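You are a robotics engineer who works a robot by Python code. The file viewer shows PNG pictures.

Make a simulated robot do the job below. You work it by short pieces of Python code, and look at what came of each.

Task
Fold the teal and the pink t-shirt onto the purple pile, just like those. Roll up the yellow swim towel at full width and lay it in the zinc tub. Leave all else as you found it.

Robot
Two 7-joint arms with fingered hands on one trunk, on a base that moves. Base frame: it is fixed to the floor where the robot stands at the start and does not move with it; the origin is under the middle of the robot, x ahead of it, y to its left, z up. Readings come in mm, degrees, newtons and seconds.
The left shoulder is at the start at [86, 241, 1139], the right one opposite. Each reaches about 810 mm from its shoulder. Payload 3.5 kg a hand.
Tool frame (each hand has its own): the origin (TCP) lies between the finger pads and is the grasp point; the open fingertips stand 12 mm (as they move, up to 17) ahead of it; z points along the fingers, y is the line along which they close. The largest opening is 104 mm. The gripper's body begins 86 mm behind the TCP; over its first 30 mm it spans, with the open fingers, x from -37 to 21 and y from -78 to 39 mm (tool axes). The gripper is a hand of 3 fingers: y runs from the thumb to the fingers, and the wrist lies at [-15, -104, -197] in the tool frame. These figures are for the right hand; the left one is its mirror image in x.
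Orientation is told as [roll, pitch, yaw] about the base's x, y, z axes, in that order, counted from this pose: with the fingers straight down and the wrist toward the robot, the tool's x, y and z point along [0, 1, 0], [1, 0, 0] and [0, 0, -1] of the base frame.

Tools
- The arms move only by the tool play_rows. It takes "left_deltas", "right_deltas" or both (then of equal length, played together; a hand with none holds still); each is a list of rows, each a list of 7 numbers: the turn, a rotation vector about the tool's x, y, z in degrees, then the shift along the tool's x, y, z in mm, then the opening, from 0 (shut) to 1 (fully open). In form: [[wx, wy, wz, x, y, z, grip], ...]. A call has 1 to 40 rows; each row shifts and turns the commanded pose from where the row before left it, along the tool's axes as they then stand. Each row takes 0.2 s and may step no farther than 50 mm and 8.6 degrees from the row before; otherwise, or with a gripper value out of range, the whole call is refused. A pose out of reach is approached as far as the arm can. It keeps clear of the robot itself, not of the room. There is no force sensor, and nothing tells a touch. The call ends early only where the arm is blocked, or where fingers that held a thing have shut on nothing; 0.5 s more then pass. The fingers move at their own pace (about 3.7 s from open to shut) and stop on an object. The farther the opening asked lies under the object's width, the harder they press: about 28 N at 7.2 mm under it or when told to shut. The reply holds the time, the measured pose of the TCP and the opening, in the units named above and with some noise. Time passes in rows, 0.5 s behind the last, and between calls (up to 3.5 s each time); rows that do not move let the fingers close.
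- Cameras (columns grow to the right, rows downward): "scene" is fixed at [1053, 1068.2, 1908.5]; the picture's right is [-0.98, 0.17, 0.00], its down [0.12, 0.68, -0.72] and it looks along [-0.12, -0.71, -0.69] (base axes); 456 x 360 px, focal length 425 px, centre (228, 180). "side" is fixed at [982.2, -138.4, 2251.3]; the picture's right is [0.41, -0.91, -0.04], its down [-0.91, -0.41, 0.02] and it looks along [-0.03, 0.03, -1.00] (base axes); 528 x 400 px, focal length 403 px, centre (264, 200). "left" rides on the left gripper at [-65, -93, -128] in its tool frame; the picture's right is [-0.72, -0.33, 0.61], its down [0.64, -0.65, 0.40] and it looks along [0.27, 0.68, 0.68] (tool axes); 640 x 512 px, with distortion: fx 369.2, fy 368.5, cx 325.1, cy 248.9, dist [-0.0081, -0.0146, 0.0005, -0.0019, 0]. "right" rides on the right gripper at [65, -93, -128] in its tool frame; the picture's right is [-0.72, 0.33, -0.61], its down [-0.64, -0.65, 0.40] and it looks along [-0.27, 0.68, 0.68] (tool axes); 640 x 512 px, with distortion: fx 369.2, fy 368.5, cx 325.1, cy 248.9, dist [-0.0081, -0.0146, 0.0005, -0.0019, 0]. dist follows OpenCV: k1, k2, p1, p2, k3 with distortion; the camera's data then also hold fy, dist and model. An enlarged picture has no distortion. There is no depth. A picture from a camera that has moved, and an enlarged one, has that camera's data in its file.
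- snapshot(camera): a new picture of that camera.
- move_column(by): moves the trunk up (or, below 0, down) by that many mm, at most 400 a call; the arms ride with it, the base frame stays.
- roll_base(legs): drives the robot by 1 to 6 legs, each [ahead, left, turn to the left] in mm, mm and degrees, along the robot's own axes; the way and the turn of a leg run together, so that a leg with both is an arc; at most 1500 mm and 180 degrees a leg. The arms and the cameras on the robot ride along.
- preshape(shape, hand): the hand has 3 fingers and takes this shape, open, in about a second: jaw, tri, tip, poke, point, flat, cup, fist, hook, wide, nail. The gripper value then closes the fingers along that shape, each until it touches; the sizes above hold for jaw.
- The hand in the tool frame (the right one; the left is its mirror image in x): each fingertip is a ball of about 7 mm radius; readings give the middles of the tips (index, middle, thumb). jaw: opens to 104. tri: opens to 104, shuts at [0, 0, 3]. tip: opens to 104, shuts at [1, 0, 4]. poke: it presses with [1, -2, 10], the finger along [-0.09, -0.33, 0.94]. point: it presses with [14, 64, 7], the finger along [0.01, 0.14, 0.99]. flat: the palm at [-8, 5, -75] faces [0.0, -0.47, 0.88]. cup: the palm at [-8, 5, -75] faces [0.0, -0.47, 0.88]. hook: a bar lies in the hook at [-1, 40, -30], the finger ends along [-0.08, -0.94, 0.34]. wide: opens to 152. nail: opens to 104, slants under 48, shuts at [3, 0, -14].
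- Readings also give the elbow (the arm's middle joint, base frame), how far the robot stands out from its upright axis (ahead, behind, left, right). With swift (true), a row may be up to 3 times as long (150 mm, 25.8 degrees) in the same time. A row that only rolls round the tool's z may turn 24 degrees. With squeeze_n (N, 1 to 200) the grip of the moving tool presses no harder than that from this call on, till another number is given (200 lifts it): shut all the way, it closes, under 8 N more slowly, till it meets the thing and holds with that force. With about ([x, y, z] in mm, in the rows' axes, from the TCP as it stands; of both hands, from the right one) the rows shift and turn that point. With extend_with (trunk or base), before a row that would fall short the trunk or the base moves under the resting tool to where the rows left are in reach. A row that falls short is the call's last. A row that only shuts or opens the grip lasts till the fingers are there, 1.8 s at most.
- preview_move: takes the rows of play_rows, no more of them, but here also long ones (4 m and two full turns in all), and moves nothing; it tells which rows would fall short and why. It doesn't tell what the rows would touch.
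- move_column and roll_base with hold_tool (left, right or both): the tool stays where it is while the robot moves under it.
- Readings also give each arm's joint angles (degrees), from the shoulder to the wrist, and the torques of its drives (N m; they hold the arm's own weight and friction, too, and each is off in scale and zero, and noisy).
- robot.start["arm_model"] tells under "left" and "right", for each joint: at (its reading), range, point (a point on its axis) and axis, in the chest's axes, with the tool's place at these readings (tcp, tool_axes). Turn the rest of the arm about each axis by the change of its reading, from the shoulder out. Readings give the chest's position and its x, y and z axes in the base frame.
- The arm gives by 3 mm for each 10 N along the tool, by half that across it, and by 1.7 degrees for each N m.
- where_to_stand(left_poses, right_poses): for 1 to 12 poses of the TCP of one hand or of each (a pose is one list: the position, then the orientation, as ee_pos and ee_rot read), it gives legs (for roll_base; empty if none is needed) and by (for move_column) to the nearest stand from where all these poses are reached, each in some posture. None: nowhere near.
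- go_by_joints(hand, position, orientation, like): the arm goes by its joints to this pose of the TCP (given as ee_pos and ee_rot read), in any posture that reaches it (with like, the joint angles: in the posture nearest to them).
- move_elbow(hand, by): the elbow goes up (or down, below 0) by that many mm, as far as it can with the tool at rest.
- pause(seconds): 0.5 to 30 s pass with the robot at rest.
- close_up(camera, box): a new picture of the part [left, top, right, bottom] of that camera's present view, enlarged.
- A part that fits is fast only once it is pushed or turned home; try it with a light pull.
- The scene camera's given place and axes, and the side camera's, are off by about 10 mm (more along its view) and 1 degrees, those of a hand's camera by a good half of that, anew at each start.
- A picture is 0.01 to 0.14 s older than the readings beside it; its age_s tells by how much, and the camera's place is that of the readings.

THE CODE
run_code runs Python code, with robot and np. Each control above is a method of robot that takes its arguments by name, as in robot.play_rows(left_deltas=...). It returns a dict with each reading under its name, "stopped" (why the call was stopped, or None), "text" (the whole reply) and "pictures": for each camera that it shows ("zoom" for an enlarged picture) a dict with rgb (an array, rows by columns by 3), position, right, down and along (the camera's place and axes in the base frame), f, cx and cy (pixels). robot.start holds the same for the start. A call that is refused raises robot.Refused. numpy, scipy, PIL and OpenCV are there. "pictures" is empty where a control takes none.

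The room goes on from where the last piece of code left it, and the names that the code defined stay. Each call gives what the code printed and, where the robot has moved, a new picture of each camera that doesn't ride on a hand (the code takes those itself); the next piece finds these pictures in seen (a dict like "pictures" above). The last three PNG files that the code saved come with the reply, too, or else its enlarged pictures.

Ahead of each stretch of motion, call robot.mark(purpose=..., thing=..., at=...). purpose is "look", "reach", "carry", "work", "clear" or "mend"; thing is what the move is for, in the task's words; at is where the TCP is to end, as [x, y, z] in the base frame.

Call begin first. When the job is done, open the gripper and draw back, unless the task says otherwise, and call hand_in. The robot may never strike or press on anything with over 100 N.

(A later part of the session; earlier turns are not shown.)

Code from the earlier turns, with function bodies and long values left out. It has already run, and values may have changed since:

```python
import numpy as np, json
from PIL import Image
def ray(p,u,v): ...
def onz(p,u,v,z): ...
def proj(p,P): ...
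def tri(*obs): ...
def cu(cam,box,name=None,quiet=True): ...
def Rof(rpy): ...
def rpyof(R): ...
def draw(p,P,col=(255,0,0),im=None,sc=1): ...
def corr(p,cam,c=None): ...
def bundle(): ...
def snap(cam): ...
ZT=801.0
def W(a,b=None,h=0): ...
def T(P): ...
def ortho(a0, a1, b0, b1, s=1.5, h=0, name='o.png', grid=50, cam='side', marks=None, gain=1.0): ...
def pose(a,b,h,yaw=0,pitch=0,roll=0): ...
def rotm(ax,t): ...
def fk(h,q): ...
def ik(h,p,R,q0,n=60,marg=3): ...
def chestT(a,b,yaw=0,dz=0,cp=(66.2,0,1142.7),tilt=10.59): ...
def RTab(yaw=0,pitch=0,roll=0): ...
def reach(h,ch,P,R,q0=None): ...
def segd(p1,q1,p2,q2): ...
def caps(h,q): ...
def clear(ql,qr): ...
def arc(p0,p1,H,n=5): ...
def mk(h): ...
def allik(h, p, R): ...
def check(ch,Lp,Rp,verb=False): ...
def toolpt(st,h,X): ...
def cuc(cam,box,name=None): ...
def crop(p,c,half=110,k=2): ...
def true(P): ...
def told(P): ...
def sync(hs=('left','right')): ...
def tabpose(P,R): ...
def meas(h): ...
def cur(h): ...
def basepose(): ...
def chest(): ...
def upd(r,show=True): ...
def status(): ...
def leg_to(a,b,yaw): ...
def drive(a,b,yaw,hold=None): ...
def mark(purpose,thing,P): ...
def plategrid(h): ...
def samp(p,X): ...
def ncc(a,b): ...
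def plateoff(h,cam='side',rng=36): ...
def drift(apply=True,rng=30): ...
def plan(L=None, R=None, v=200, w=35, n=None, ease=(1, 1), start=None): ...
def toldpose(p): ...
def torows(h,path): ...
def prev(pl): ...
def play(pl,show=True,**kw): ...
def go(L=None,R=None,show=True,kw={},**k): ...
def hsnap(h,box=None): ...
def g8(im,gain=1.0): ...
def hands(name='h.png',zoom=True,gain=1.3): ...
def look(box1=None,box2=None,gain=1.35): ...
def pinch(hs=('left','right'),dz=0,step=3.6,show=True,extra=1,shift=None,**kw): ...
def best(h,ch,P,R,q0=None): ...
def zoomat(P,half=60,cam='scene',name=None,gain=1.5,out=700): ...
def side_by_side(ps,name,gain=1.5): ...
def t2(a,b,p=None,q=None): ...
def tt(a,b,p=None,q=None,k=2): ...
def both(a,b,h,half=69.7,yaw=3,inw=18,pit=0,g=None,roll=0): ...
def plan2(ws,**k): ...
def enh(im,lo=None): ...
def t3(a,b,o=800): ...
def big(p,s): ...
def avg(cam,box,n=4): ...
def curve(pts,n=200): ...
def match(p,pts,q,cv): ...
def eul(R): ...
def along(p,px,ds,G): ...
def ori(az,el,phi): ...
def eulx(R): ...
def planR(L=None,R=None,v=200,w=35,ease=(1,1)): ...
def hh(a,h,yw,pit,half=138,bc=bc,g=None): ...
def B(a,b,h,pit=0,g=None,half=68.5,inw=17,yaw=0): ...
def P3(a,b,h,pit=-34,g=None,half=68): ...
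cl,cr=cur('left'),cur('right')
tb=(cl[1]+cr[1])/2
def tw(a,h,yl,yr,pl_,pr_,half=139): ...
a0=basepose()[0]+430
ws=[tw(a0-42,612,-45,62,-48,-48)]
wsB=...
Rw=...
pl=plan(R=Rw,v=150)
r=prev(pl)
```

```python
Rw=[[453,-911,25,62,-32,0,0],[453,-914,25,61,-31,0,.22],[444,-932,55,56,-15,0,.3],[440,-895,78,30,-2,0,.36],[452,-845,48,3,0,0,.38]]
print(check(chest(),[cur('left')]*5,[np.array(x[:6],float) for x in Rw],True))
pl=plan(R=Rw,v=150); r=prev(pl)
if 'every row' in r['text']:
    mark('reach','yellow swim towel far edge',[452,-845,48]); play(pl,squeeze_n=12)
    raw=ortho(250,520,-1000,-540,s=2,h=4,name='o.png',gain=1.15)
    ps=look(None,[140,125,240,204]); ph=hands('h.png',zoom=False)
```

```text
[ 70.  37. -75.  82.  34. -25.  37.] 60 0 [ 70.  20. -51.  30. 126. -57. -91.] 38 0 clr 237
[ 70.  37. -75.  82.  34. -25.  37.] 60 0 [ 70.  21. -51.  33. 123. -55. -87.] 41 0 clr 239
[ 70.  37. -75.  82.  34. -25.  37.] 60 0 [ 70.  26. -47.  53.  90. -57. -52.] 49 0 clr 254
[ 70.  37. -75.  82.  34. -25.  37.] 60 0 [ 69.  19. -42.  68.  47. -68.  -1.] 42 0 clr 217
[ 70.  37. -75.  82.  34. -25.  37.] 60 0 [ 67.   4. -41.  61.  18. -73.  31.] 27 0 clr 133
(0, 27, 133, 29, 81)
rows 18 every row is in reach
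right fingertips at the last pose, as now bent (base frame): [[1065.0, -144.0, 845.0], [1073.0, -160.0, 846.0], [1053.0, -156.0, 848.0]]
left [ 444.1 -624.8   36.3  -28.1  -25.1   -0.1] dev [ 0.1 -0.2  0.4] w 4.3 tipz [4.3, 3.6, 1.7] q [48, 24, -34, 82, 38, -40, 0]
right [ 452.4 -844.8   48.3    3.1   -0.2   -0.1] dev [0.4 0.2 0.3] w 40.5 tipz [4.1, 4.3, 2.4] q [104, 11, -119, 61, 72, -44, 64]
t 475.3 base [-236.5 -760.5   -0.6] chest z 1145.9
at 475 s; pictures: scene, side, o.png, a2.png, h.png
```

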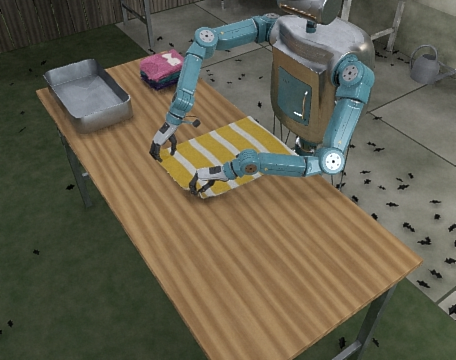

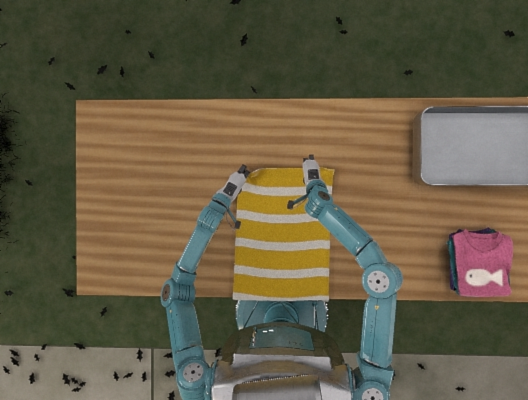

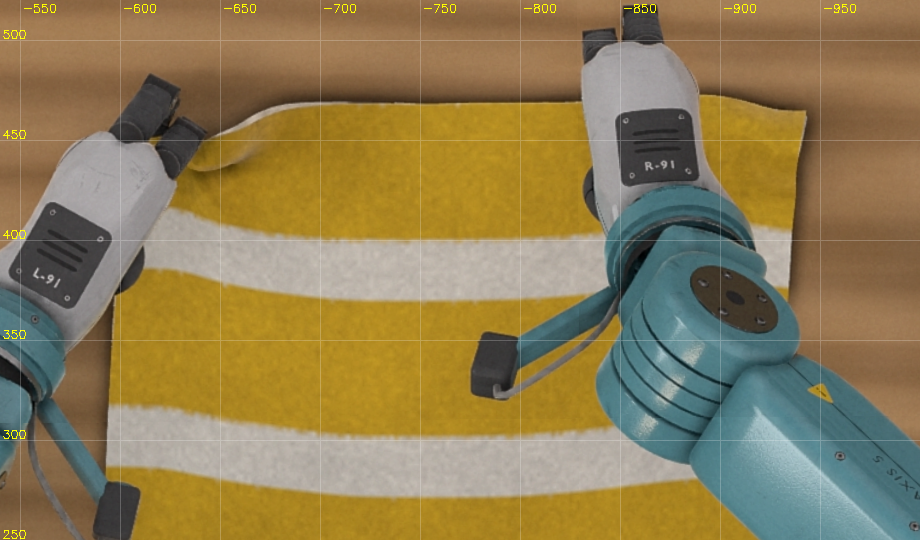

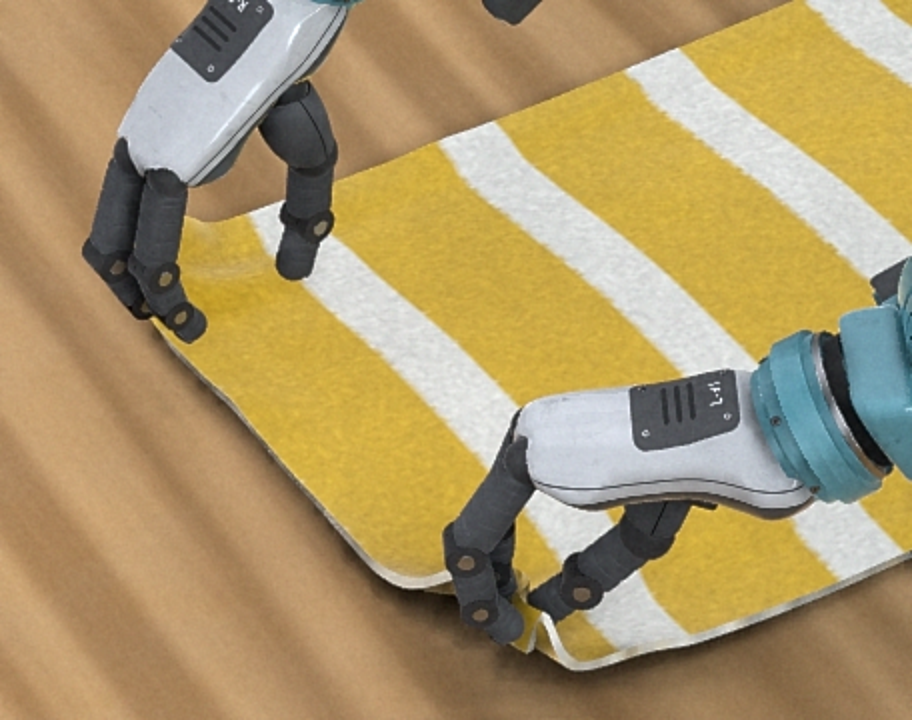

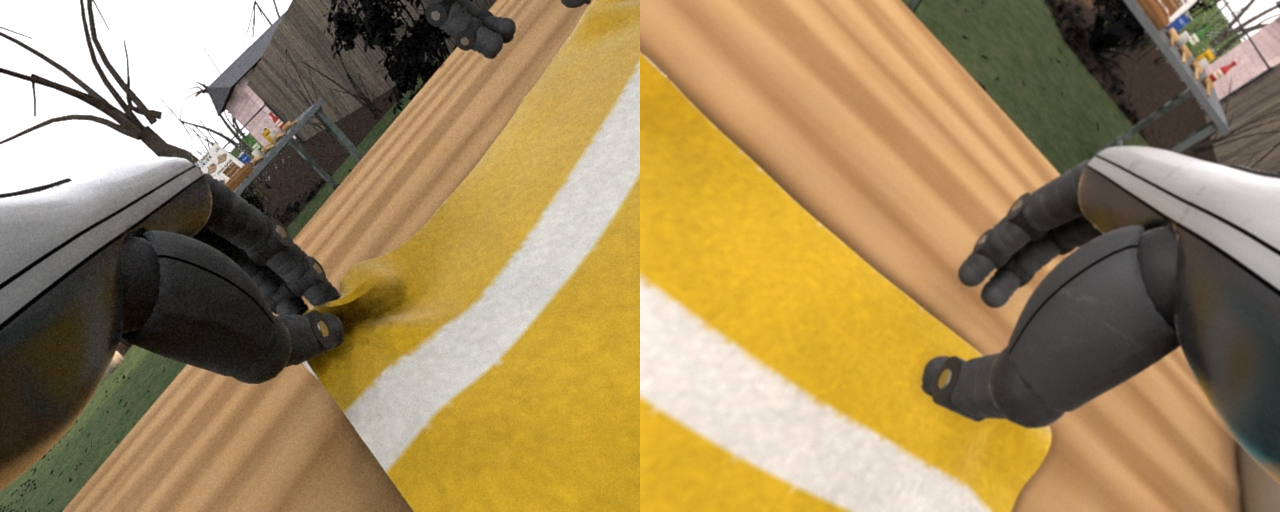

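```python
status()
import inspect
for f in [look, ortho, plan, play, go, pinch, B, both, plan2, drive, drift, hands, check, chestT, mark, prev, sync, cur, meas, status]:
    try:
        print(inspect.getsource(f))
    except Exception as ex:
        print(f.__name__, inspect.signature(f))
```

```text
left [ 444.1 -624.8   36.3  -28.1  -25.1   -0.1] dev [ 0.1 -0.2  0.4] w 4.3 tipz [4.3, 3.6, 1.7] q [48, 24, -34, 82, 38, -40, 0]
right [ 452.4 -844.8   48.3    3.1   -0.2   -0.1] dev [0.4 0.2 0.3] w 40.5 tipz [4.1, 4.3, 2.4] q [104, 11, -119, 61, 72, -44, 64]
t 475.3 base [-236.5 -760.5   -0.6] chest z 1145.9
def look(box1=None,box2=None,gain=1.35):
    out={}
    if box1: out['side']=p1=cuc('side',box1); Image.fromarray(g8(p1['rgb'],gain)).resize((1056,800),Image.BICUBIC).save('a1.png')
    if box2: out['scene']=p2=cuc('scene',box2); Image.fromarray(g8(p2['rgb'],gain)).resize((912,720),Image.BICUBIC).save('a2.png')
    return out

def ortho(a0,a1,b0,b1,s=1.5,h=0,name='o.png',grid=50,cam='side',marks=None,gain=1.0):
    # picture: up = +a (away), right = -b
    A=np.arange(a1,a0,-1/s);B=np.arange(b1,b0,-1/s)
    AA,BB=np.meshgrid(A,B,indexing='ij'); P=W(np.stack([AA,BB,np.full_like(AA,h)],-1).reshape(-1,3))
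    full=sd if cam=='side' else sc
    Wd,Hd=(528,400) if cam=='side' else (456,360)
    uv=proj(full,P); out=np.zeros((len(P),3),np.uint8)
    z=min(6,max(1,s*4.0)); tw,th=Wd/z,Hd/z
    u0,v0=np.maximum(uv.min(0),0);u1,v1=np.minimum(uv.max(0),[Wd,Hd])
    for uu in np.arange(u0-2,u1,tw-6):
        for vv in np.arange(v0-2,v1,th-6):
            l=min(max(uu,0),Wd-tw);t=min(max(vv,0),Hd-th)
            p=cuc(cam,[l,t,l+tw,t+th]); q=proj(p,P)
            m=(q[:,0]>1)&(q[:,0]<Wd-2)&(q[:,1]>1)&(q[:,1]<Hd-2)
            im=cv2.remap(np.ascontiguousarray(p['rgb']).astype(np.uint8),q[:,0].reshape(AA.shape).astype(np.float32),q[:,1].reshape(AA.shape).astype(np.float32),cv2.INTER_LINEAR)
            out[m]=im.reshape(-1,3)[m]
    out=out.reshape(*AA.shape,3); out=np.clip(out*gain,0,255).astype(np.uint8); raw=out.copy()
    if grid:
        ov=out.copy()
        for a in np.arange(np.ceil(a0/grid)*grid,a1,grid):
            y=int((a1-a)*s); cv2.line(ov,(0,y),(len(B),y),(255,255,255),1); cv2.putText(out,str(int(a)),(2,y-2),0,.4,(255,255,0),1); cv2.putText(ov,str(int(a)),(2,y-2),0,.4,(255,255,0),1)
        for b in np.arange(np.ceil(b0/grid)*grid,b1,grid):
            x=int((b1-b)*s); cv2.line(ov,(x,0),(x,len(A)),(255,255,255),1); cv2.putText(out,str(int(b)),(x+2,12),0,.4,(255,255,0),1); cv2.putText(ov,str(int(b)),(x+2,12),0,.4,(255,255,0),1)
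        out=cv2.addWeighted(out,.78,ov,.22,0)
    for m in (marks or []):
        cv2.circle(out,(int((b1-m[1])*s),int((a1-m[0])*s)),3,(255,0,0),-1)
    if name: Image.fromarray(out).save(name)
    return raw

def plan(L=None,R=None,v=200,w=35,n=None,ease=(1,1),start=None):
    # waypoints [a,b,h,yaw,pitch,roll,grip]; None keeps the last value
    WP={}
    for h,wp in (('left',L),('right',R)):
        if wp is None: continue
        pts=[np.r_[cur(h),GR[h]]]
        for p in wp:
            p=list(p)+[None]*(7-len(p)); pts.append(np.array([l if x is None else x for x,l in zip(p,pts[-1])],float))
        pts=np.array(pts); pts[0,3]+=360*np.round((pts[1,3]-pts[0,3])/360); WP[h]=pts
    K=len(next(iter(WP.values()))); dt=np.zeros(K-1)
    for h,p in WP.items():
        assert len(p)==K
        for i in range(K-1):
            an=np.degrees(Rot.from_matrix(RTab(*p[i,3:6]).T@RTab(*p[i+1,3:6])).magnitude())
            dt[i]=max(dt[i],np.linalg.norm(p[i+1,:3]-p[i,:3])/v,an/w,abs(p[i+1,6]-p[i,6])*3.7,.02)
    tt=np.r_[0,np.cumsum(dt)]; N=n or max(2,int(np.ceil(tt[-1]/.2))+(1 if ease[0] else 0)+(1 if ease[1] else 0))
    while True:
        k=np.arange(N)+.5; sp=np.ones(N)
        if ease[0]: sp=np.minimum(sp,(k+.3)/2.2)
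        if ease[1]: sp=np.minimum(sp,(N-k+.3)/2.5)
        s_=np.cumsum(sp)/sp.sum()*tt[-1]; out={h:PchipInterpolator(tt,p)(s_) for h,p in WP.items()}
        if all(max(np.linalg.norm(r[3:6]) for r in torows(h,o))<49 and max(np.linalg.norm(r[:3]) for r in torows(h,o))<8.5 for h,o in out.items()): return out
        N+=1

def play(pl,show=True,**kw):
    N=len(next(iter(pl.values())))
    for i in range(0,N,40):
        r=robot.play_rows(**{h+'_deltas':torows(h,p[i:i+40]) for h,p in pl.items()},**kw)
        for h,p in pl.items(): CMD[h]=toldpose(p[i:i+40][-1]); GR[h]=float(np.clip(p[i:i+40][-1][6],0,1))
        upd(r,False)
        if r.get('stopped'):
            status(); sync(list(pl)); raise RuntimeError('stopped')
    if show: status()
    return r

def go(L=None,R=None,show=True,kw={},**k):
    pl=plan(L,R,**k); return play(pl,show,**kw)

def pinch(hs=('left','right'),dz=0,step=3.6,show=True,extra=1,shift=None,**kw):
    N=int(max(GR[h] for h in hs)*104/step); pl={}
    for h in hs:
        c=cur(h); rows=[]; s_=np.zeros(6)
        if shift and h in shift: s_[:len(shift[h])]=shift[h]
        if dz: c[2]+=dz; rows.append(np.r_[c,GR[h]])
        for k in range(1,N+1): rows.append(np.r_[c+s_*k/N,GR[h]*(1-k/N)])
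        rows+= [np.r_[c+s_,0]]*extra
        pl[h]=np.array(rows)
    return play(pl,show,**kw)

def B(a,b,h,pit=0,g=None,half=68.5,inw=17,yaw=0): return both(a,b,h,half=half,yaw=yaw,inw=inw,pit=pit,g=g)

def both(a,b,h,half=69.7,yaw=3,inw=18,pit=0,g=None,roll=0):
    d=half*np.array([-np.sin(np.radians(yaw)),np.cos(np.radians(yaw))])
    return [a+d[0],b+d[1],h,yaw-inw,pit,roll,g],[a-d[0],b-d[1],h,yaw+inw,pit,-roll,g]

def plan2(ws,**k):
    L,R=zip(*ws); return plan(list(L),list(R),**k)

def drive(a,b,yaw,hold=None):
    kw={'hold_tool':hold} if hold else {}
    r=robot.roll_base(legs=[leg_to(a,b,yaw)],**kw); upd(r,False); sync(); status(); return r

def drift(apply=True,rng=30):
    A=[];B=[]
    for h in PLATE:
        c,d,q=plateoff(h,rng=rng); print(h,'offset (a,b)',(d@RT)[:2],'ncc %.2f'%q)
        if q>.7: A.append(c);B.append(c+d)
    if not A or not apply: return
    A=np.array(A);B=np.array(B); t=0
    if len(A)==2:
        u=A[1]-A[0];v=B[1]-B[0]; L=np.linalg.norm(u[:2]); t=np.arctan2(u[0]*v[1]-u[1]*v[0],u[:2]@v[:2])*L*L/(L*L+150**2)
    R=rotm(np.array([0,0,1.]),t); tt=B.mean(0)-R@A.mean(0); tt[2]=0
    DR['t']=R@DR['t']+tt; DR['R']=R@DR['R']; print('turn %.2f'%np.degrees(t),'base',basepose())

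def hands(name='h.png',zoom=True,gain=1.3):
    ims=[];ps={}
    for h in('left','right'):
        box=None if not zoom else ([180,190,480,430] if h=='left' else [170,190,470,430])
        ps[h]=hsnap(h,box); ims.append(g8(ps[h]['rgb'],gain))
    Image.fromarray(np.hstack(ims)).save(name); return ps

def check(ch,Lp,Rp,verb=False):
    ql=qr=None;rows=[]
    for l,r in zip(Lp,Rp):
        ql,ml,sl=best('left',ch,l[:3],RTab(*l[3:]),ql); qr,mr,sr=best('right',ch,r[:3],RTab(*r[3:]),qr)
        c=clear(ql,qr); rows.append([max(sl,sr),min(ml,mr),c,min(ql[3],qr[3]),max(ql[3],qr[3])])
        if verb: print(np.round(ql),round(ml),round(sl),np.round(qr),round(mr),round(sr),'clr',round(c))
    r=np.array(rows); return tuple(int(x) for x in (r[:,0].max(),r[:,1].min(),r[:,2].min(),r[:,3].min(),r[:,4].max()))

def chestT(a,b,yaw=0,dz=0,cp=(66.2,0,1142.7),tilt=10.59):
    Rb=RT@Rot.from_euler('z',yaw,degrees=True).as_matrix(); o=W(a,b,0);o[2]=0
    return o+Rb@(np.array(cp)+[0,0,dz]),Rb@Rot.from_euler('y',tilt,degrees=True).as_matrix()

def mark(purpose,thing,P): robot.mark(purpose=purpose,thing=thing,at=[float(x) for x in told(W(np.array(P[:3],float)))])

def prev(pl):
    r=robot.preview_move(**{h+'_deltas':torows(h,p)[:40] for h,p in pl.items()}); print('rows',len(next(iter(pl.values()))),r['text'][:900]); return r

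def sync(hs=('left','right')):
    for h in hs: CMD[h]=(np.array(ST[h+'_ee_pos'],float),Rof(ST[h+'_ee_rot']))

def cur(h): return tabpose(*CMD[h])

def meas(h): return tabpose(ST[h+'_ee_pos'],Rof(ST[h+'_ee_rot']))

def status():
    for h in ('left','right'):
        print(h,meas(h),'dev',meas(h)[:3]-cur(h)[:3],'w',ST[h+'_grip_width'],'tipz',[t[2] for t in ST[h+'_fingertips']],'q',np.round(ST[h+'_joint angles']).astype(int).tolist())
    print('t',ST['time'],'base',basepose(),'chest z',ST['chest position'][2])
at 475 s; pictures: none, as the robot has not moved
```

```python
raw=ortho(-60,620,-1030,-500,s=1.6,h=3,name='o.png',gain=1.25)
ps=hands('h.png',zoom=False)
p=cuc('scene',[0,0,456,360]); Image.fromarray(g8(p['rgb'],1.3)).resize((912,720),Image.BICUBIC).save('a2.png')
```

```text
at 475 s; pictures: o.png, h.png, a2.png
```

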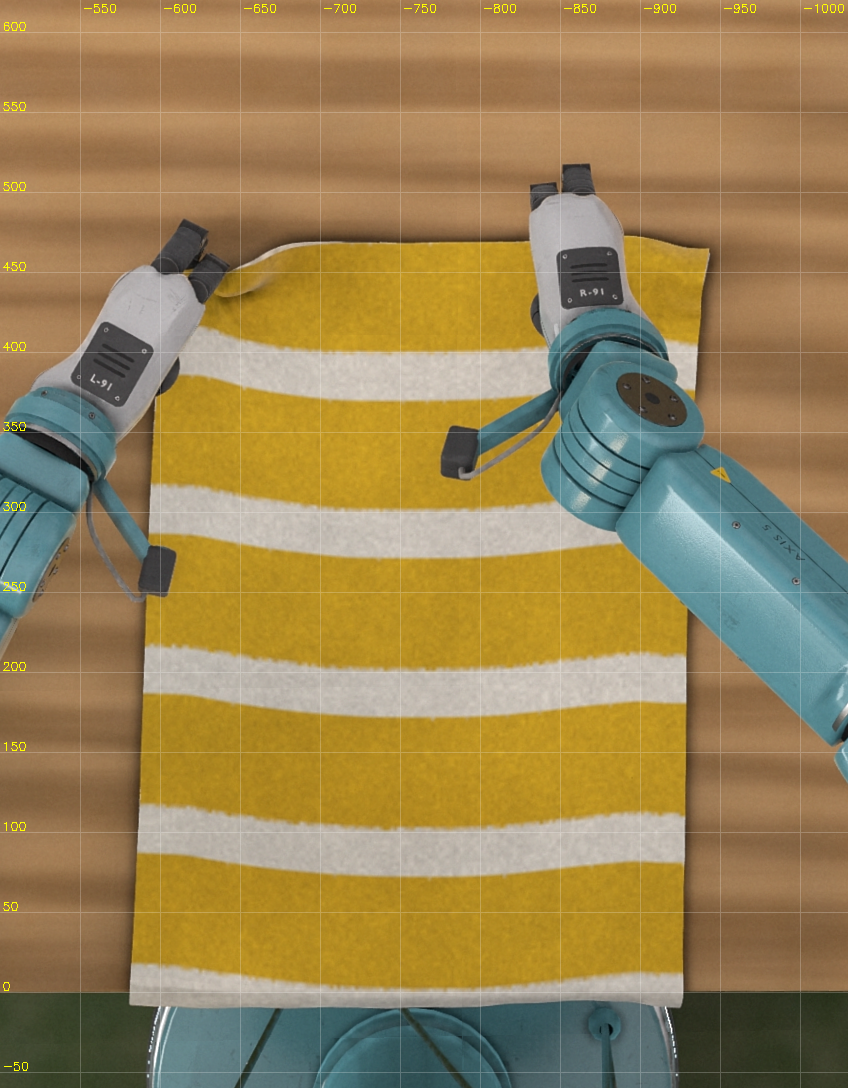

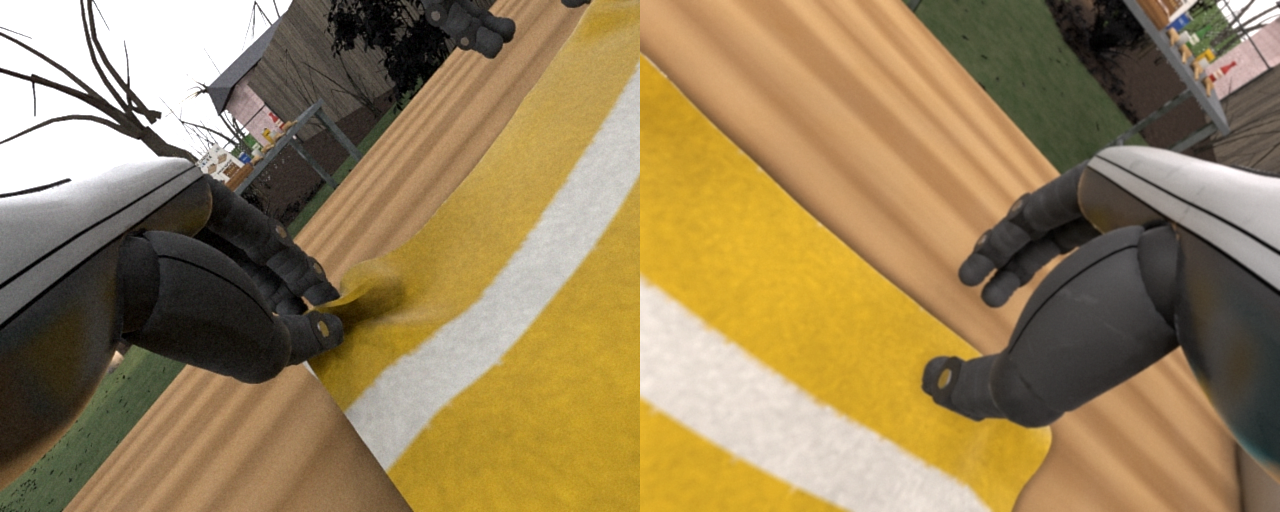

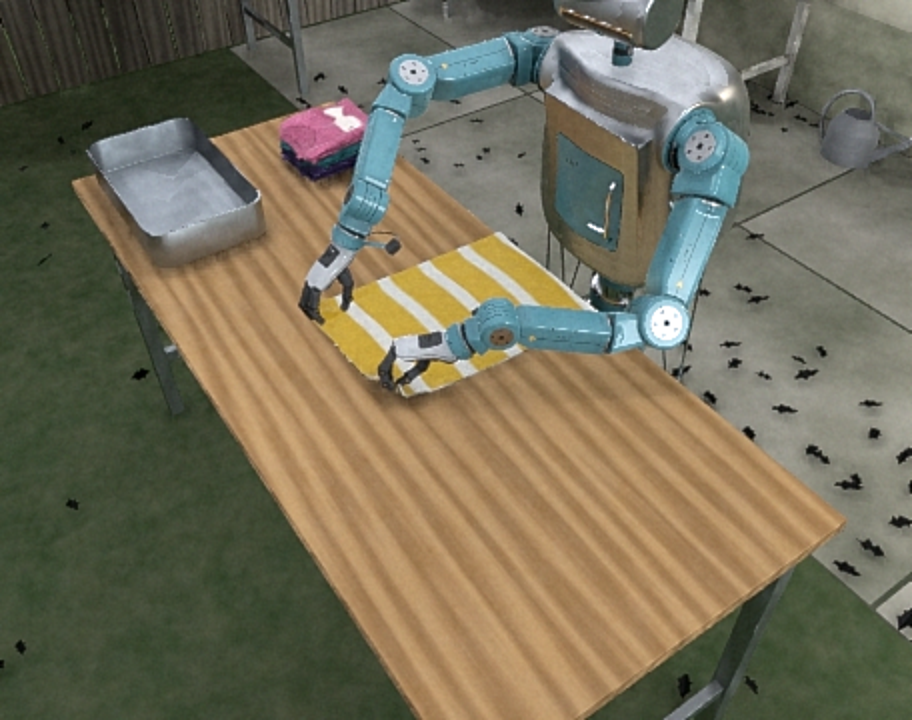

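```python
mark('reach','yellow swim towel',[453,-846,11.6])
pl=plan(R=[[453,-846,24,2,1.5,0,0.40],[453,-846,11.6,2,2,0,0.40]],v=70)
r=prev(pl)
if 'every row' in r['text']:
    play(pl)
    ps=hands('h.png')
```

```text
rows 5 every row is in reach
right fingertips at the last pose, as now bent (base frame): [[1081.0, -137.0, 808.0], [1090.0, -152.0, 808.0], [1037.0, -168.0, 812.0]]
left [ 444.2 -624.7   36.3  -28.1  -25.1   -0.1] dev [ 0.2 -0.   0.4] w 4.3 tipz [4.3, 3.6, 1.7] q [48, 24, -34, 82, 38, -40, 0]
right [ 453.1 -845.8   12.6    1.7    2.3    0. ] dev [0.1 0.2 1. ] w 41.3 tipz [4.4, 3.3, 3.0] q [98, 8, -118, 53, 74, -44, 60]
t 476.9 base [-236.5 -760.5   -0.6] chest z 1145.9
at 477 s; pictures: scene, side, h.png
```

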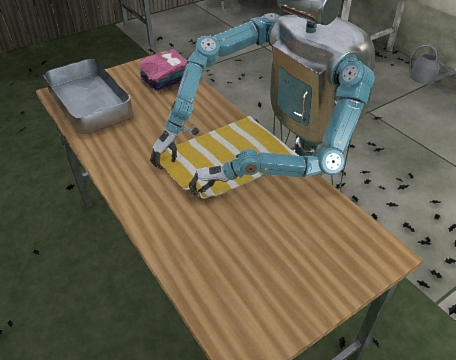

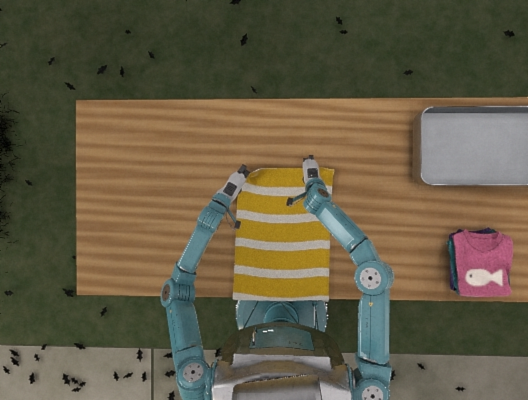

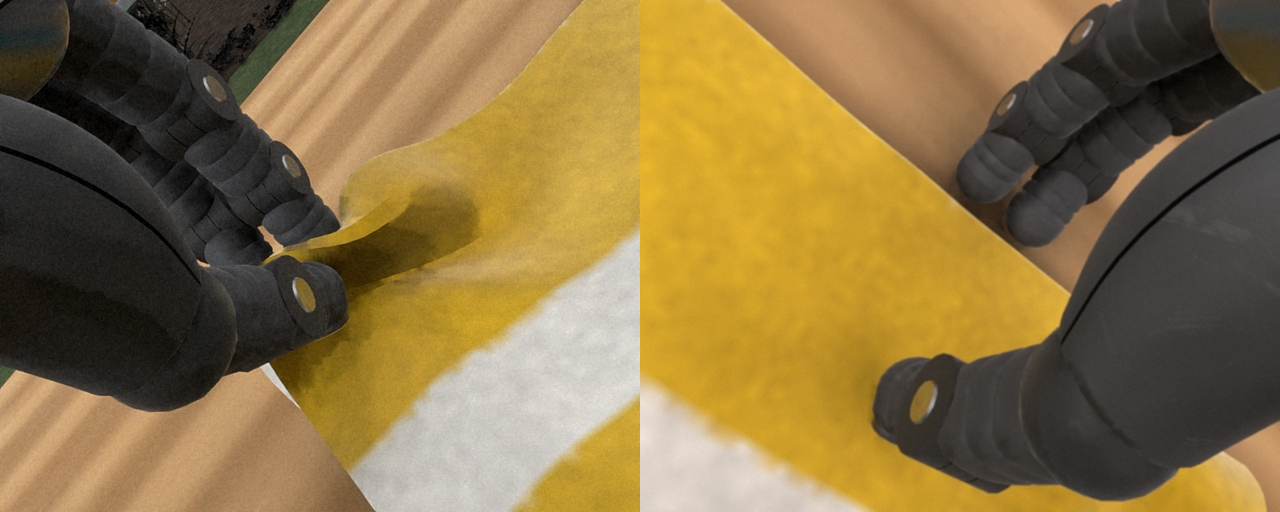

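```python
r=pinch(('right',),shift={'right':[-4,0,0]},extra=1,squeeze_n=11)
ps=hands('h.png')
```

```text
left [ 444.1 -624.7   36.4  -28.1  -25.1   -0.1] dev [ 0.2 -0.1  0.5] w 4.3 tipz [4.3, 3.6, 1.7] q [48, 24, -34, 82, 38, -40, 0]
right [ 448.4 -845.3   12.6    1.9    2.    -0. ] dev [-0.6  0.7  1. ] w 12.3 tipz [2.9, 3.0, 1.4] q [99, 9, -118, 56, 72, -44, 62]
t 480.7 base [-236.5 -760.5   -0.6] chest z 1145.9
at 481 s; pictures: scene, side, h.png
```

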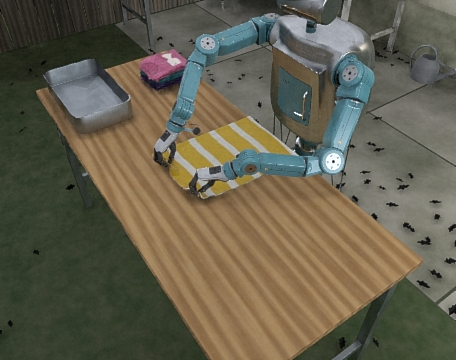

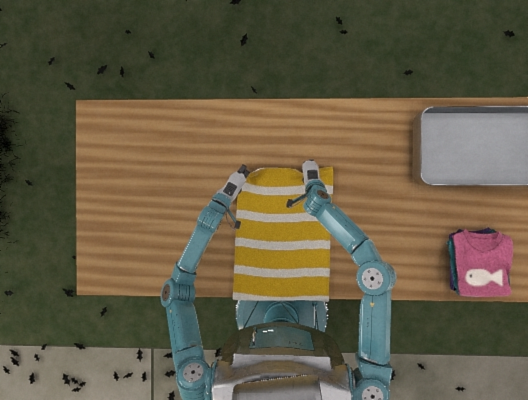

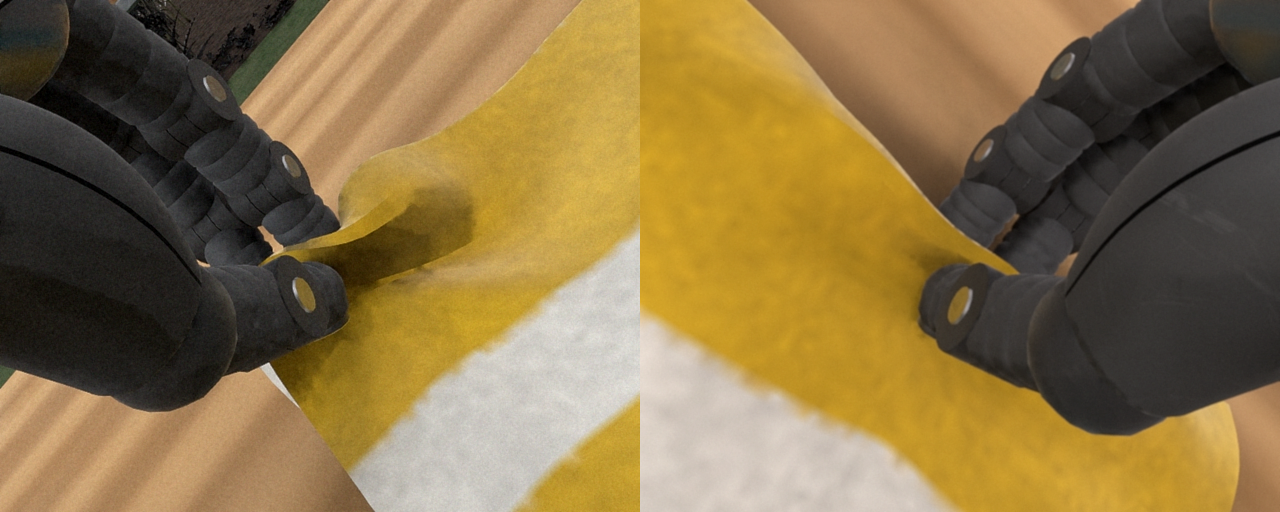

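```python
raw=ortho(300,560,-1000,-540,s=2.2,h=3,name='o.png',gain=1.25)
p=cuc('scene',[140,135,230,206]); Image.fromarray(g8(p['rgb'],1.3)).resize((912,720),Image.BICUBIC).save('a2.png')
p=hsnap('left',[380,0,640,208]); Image.fromarray(g8(p['rgb'],1.3)).save('a1.png')
```

```text
at 481 s; pictures: o.png, a2.png, a1.png
```

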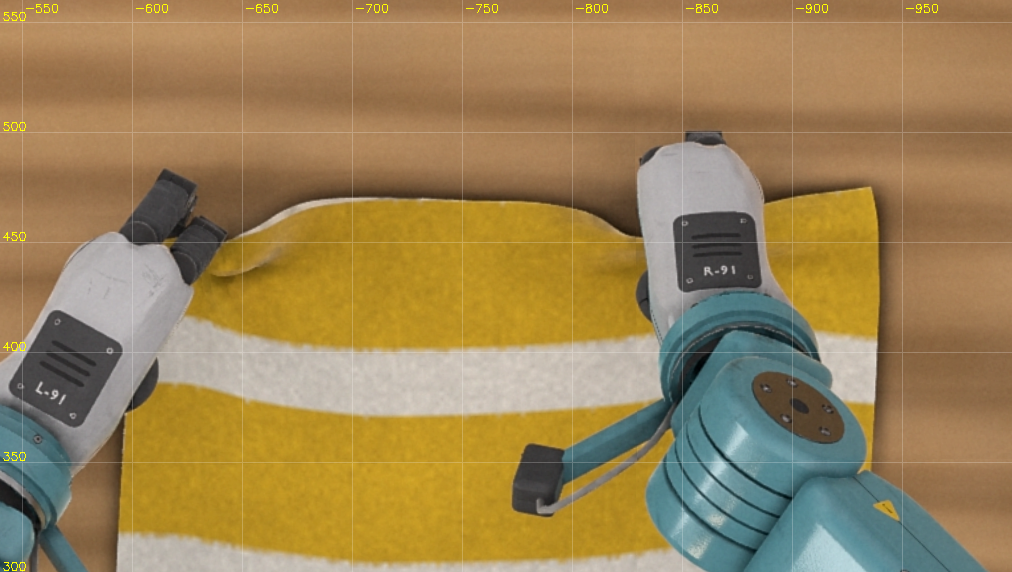

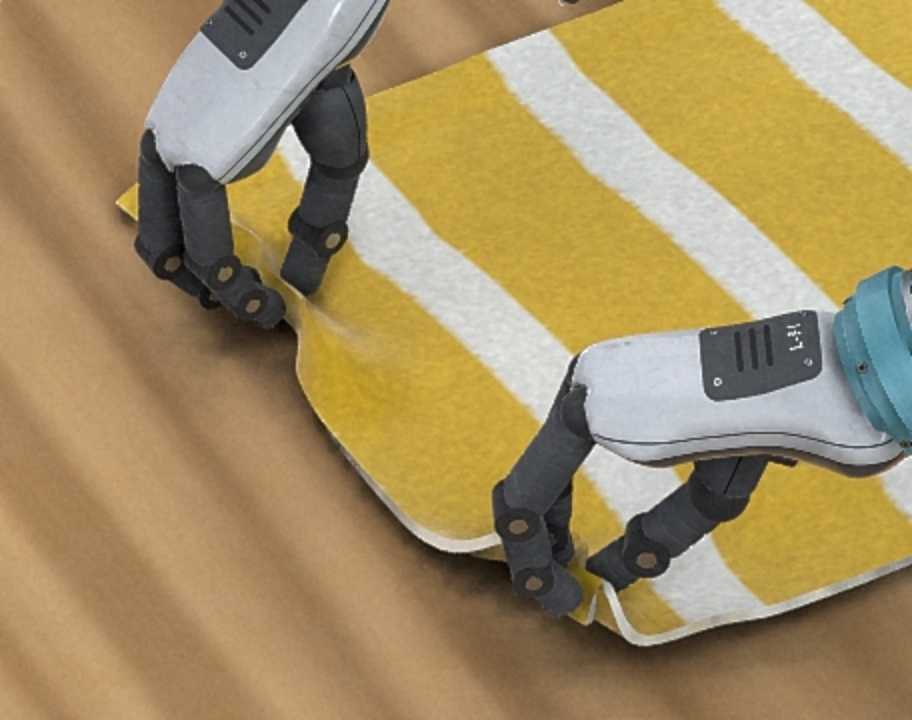

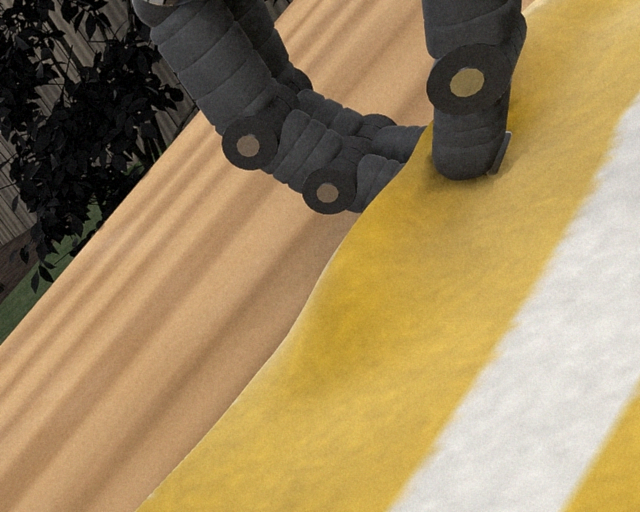

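```python
pl=plan(L=[[456,-619,31,-28,-23,0,0.06],[461,-617,30,-26,-17,0,0.36],[462,-630,48,-18,-8,0,0.4],[453,-680,36,-2,1,0,0.4]],v=110)
r=prev(pl)
if 'every row' in r['text']:
    mark('reach','yellow swim towel',[453,-680,11.6])
    play(pl)
    raw=ortho(300,560,-1000,-540,s=2.2,h=3,name='o.png',gain=1.25)
    ps=hands('h.png')
    p=cuc('scene',[140,135,230,206]); Image.fromarray(g8(p['rgb'],1.3)).resize((912,720),Image.BICUBIC).save('a2.png')
```

```text
rows 13 every row is in reach
left fingertips at the last pose, as now bent (base frame): [[997.0, -9.0, 833.0], [989.0, 6.0, 834.0], [982.0, -11.0, 835.0]]
left [ 452.8 -680.    36.4   -2.     0.8    0.1] dev [-0.2  0.   0.4] w 40.3 tipz [3.3, 5.0, 3.0] q [67, 3, -40, 59, 16, -73, 32]
right [ 448.3 -845.4   12.1    1.9    2.    -0. ] dev [-0.7  0.6  0.5] w 12.3 tipz [2.9, 3.0, 1.4] q [99, 9, -118, 56, 72, -44, 62]
t 483.8 base [-236.5 -760.5   -0.6] chest z 1145.9
at 484 s; pictures: scene, side, o.png, h.png, a2.png
```

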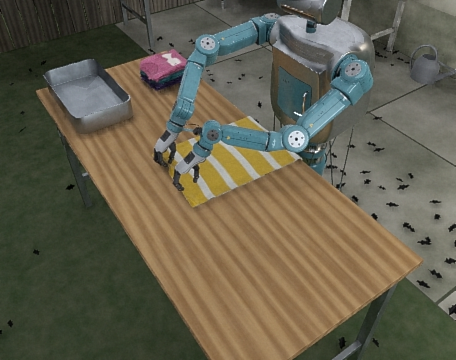

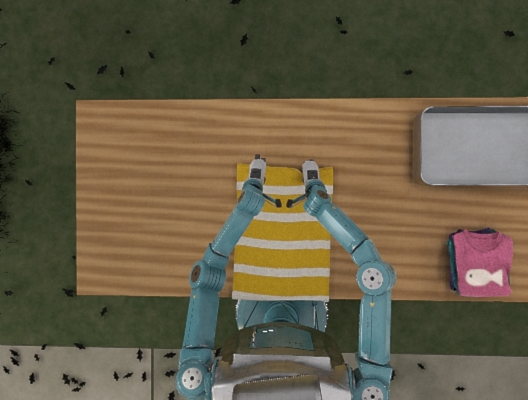

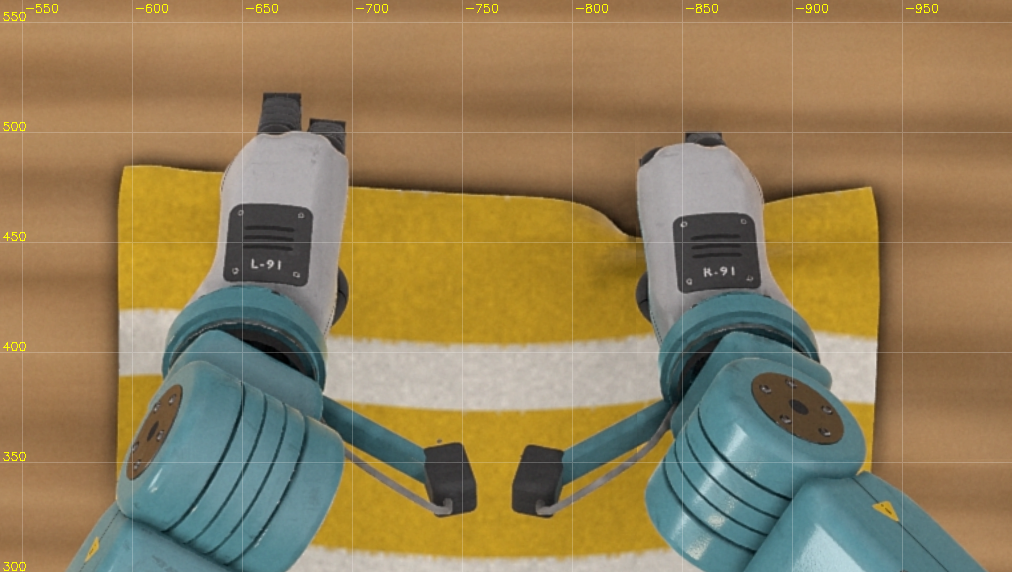

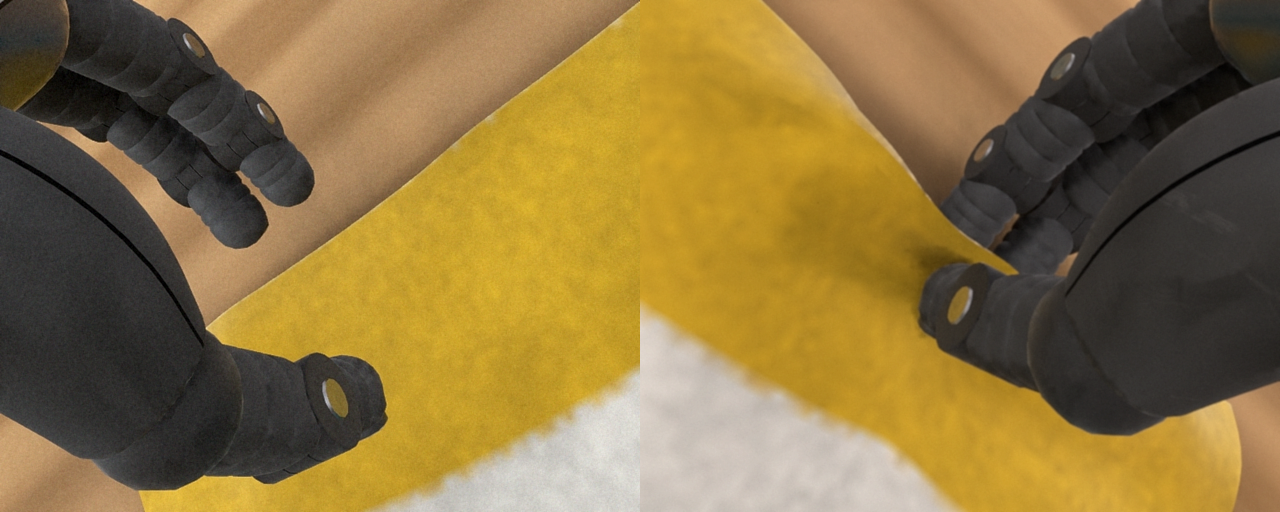

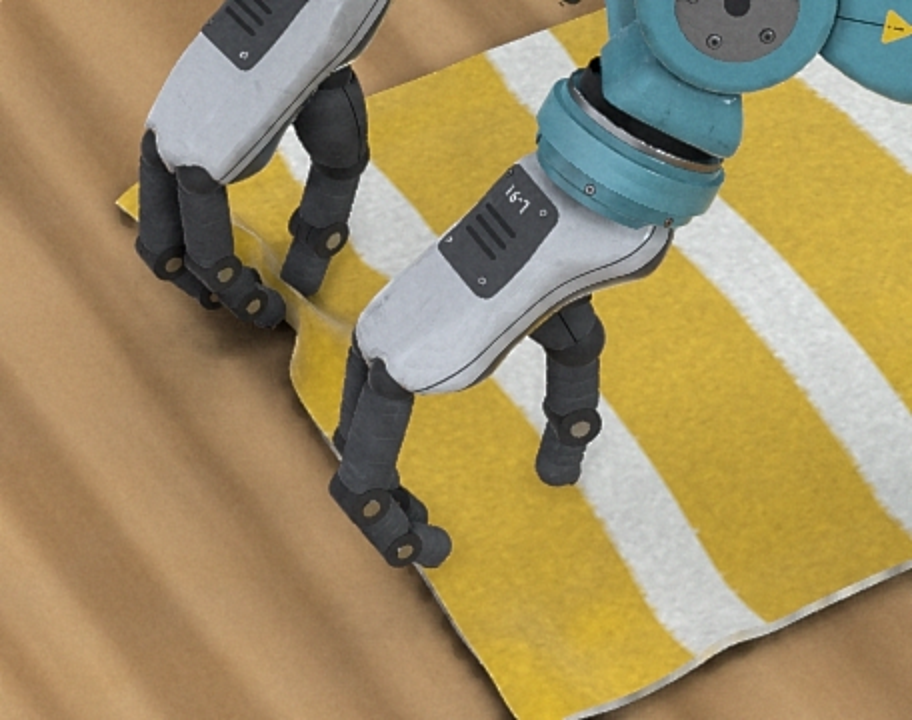

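```python
p=ps['left']
for uv in [(215,323),(400,187),(630,8)]:
    print(T(onz(p,*uv,ZT+5)))
pl=plan(L=[[459,-677,22,-4,2,0,0.40],[459.5,-677,11.6,-4,2,0,0.40]],v=70)
r=prev(pl)
```

```text
[ 484.1 -634.7    5. ]
[ 477.4 -702.3    5. ]
[ 472.8 -772.1    5. ]
rows 4 every row is in reach
left fingertips at the last pose, as now bent (base frame): [[1019.0, 3.0, 808.0], [1012.0, 19.0, 808.0], [964.0, -12.0, 811.0]]
at 484 s; pictures: scene, side
```

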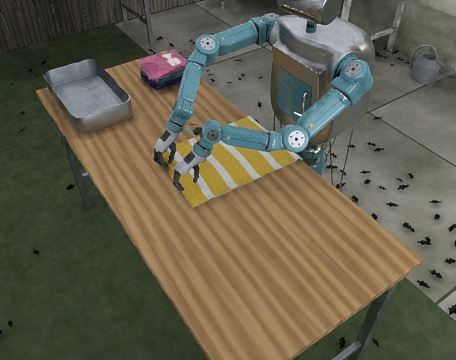

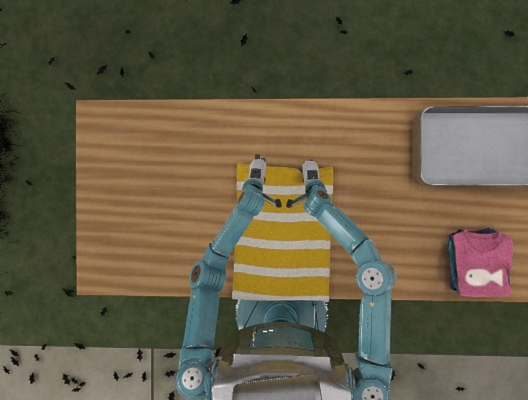

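```python
pl=plan(L=[[461,-677,22,-4,2,0,0.40],[461.5,-677,11.6,-4,2,0,0.40]],v=70)
r=prev(pl)
if 'every row' in r['text']:
    play(pl)
    p0=hsnap('left',[180,190,480,430])
    r=pinch(('left',),shift={'left':[-7,0,0]},extra=1,squeeze_n=11)
    ps=hands('h.png')
    Image.fromarray(g8(p0['rgb'],1.3)).save('a1.png')
    p=cuc('scene',[140,135,230,206]); Image.fromarray(g8(p['rgb'],1.3)).resize((912,720),Image.BICUBIC).save('a2.png')
```

```text
rows 4 every row is in reach
left fingertips at the last pose, as now bent (base frame): [[1021.0, 4.0, 808.0], [1014.0, 20.0, 808.0], [966.0, -11.0, 811.0]]
left [ 461.3 -677.4   12.6   -4.     2.     0.2] dev [-0.2 -0.4  1. ] w 40.5 tipz [3.3, 5.0, 3.0] q [68, 1, -40, 50, 18, -67, 28]
right [ 448.3 -845.4   12.1    1.9    2.    -0. ] dev [-0.7  0.6  0.5] w 12.3 tipz [2.9, 3.0, 1.4] q [99, 9, -118, 56, 72, -44, 62]
t 485.0 base [-236.5 -760.5   -0.6] chest z 1145.9
left [ 454.7 -677.    13.1   -4.     1.9    0.1] dev [ 0.2 -0.   1.5] w 5.5 tipz [2.1, 3.5, 1.2] q [66, 2, -40, 54, 18, -69, 29]
right [ 448.2 -845.3   12.1    1.9    2.    -0. ] dev [-0.8  0.7  0.5] w 12.3 tipz [2.9, 3.0, 1.4] q [99, 9, -118, 56, 72, -44, 62]
t 488.5 base [-236.5 -760.5   -0.6] chest z 1145.9
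at 489 s; pictures: scene, side, h.png, a1.png, a2.png
```

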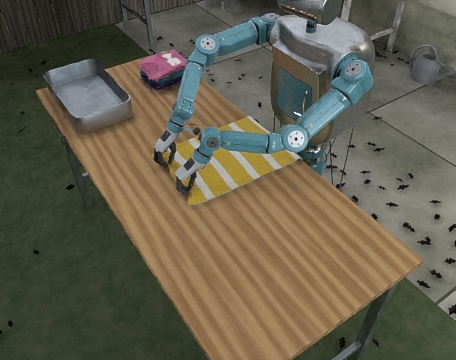

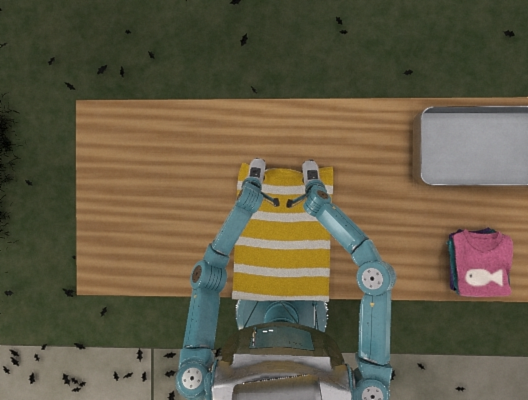

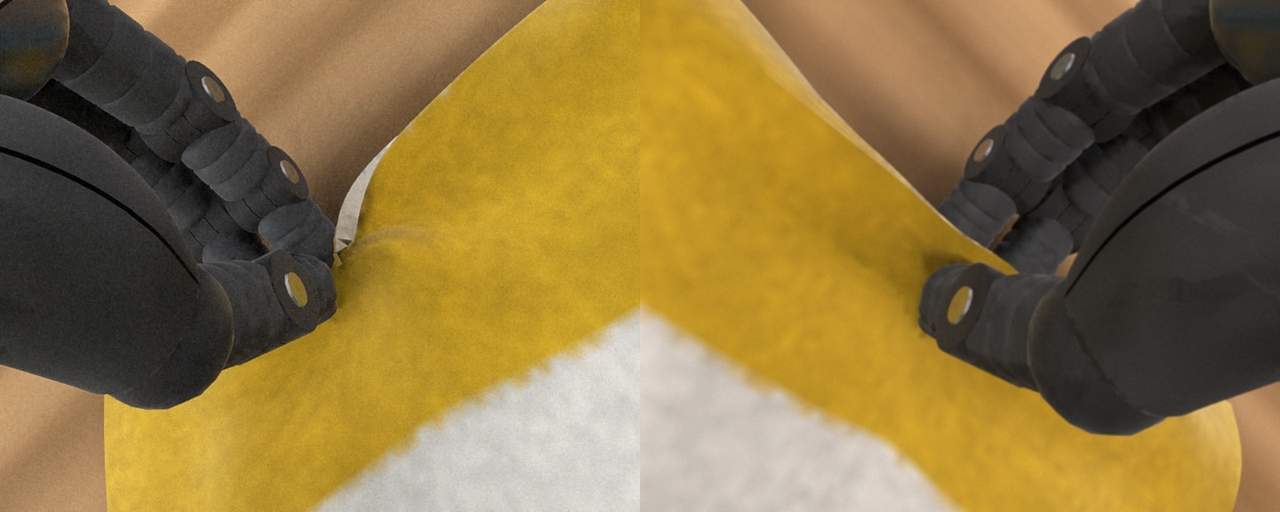

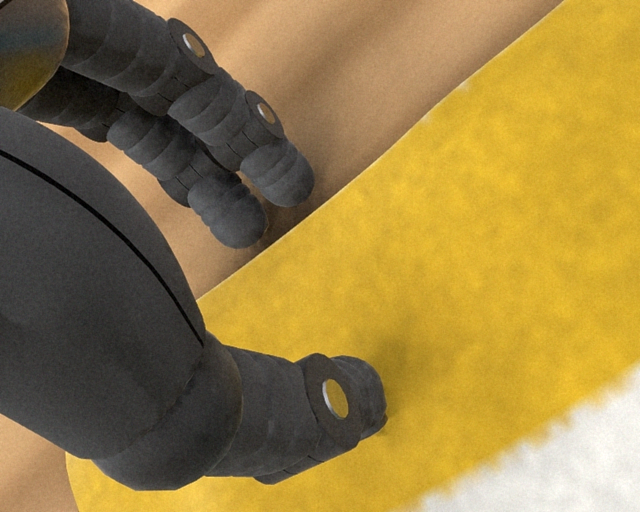

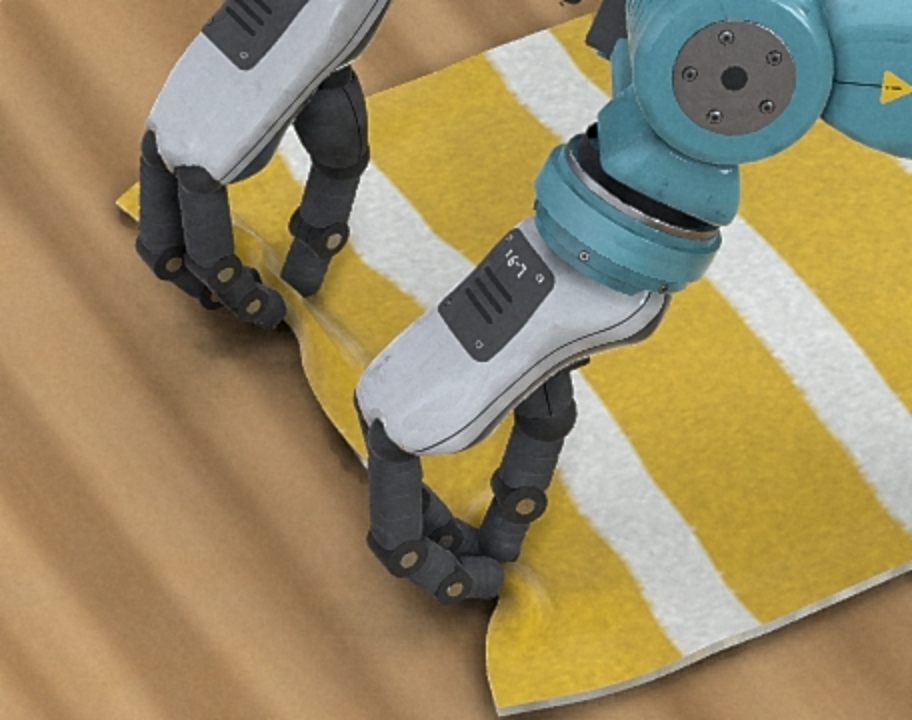

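```python
pl=plan(L=[[453,-677,32,-4,-6,0,0],[437,-677,50,-4,-18,0,0]],R=[[448,-846,32,3,-6,0,0],[434,-846,50,4,-18,0,0]],v=60,w=25)
r=prev(pl)
def view(a0=280,a1=560,box=[140,128,240,207],hz=True):
    global ps
    raw=ortho(a0,a1,-1000,-540,s=2.2,h=3,name='o.png',gain=1.25)
    ps=hands('h.png',zoom=hz)
    p=cuc('scene',box); Image.fromarray(g8(p['rgb'],1.3)).resize((912,720),Image.BICUBIC).save('a2.png')
if 'every row' in r['text']:
    mark('work','yellow swim towel',[380,-762,22])
    play(pl)
    view()
```

```text
rows 7 every row is in reach
left fingertips at the last pose, as now bent (base frame): [[979.0, -15.0, 852.0], [974.0, 2.0, 851.0], [969.0, -13.0, 850.0]]
right fingertips at the last pose, as now bent (base frame): [[1050.0, -153.0, 852.0], [1059.0, -167.0, 852.0], [1038.0, -166.0, 848.0]]
STOPPED: stopped in row 6 (left hand): the held thing left the tool; the commanded pose is now the measured one 
 time: 490.3
left_ee_pos: [975.3, -8.9, 849.5]
left_ee_rot: [-0.1, -15.5, 22.8]
left_grip_width: 0.0
left_shape: jaw
left_fingertips: [[-6.6, 3.5, 4.8], [11.0, 3.1, 3.5], [0.3, -5.3, 3.0]]
left_joint angles: [54.9, 10.3, -41.8, 81.0, 4.8, -66.4, 38.9]
left_joint torques: [12.56, -0.29, 3.16, 4.58, -0.47, 0.65, 0.12]
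left_elbow: [561.0, -2.0, 944.0]
right_ee_pos: [1047.4, -162.4, 848.6]
right_ee_rot: [-0.3, -15.7, 30.5]
right_grip_width: 12.5
right_shape: jaw
right_fingertips: [[6.8, 11.6, 2.5], [-11.4, 11.2, 3.0], [0.7, -5.9, 1.2]]
right_joint angles: [101.9, 18.5, -118.7, 81.8, 32.7, -48.8, 95
left [ 442.  -676.5   48.5   -4.   -15.5   -0.1] dev [ 5.   0.5 -1.5] w 0.0 tipz [4.8, 3.5, 3.0] q [55, 10, -42, 81, 5, -66, 39]
right [ 437.2 -846.    47.6    3.7  -15.7   -0.3] dev [ 3.2 -0.  -2.4] w 12.5 tipz [2.5, 3.0, 1.2] q [102, 18, -119, 82, 33, -49, 96]
t 490.3 base [-236.5 -760.5   -0.6] chest z 1146.1
Traceback (most recent call last):
  File "code217", line 10, in <module>
    play(pl)
    ~~~~^^^^
  File "code22", line 40, in play
    status(); sync(list(pl)); raise RuntimeError('stopped')
                              ^^^^^^^^^^^^^^^^^^^^^^^^^^^^^
RuntimeError: stopped
at 491 s; pictures: scene, side
```

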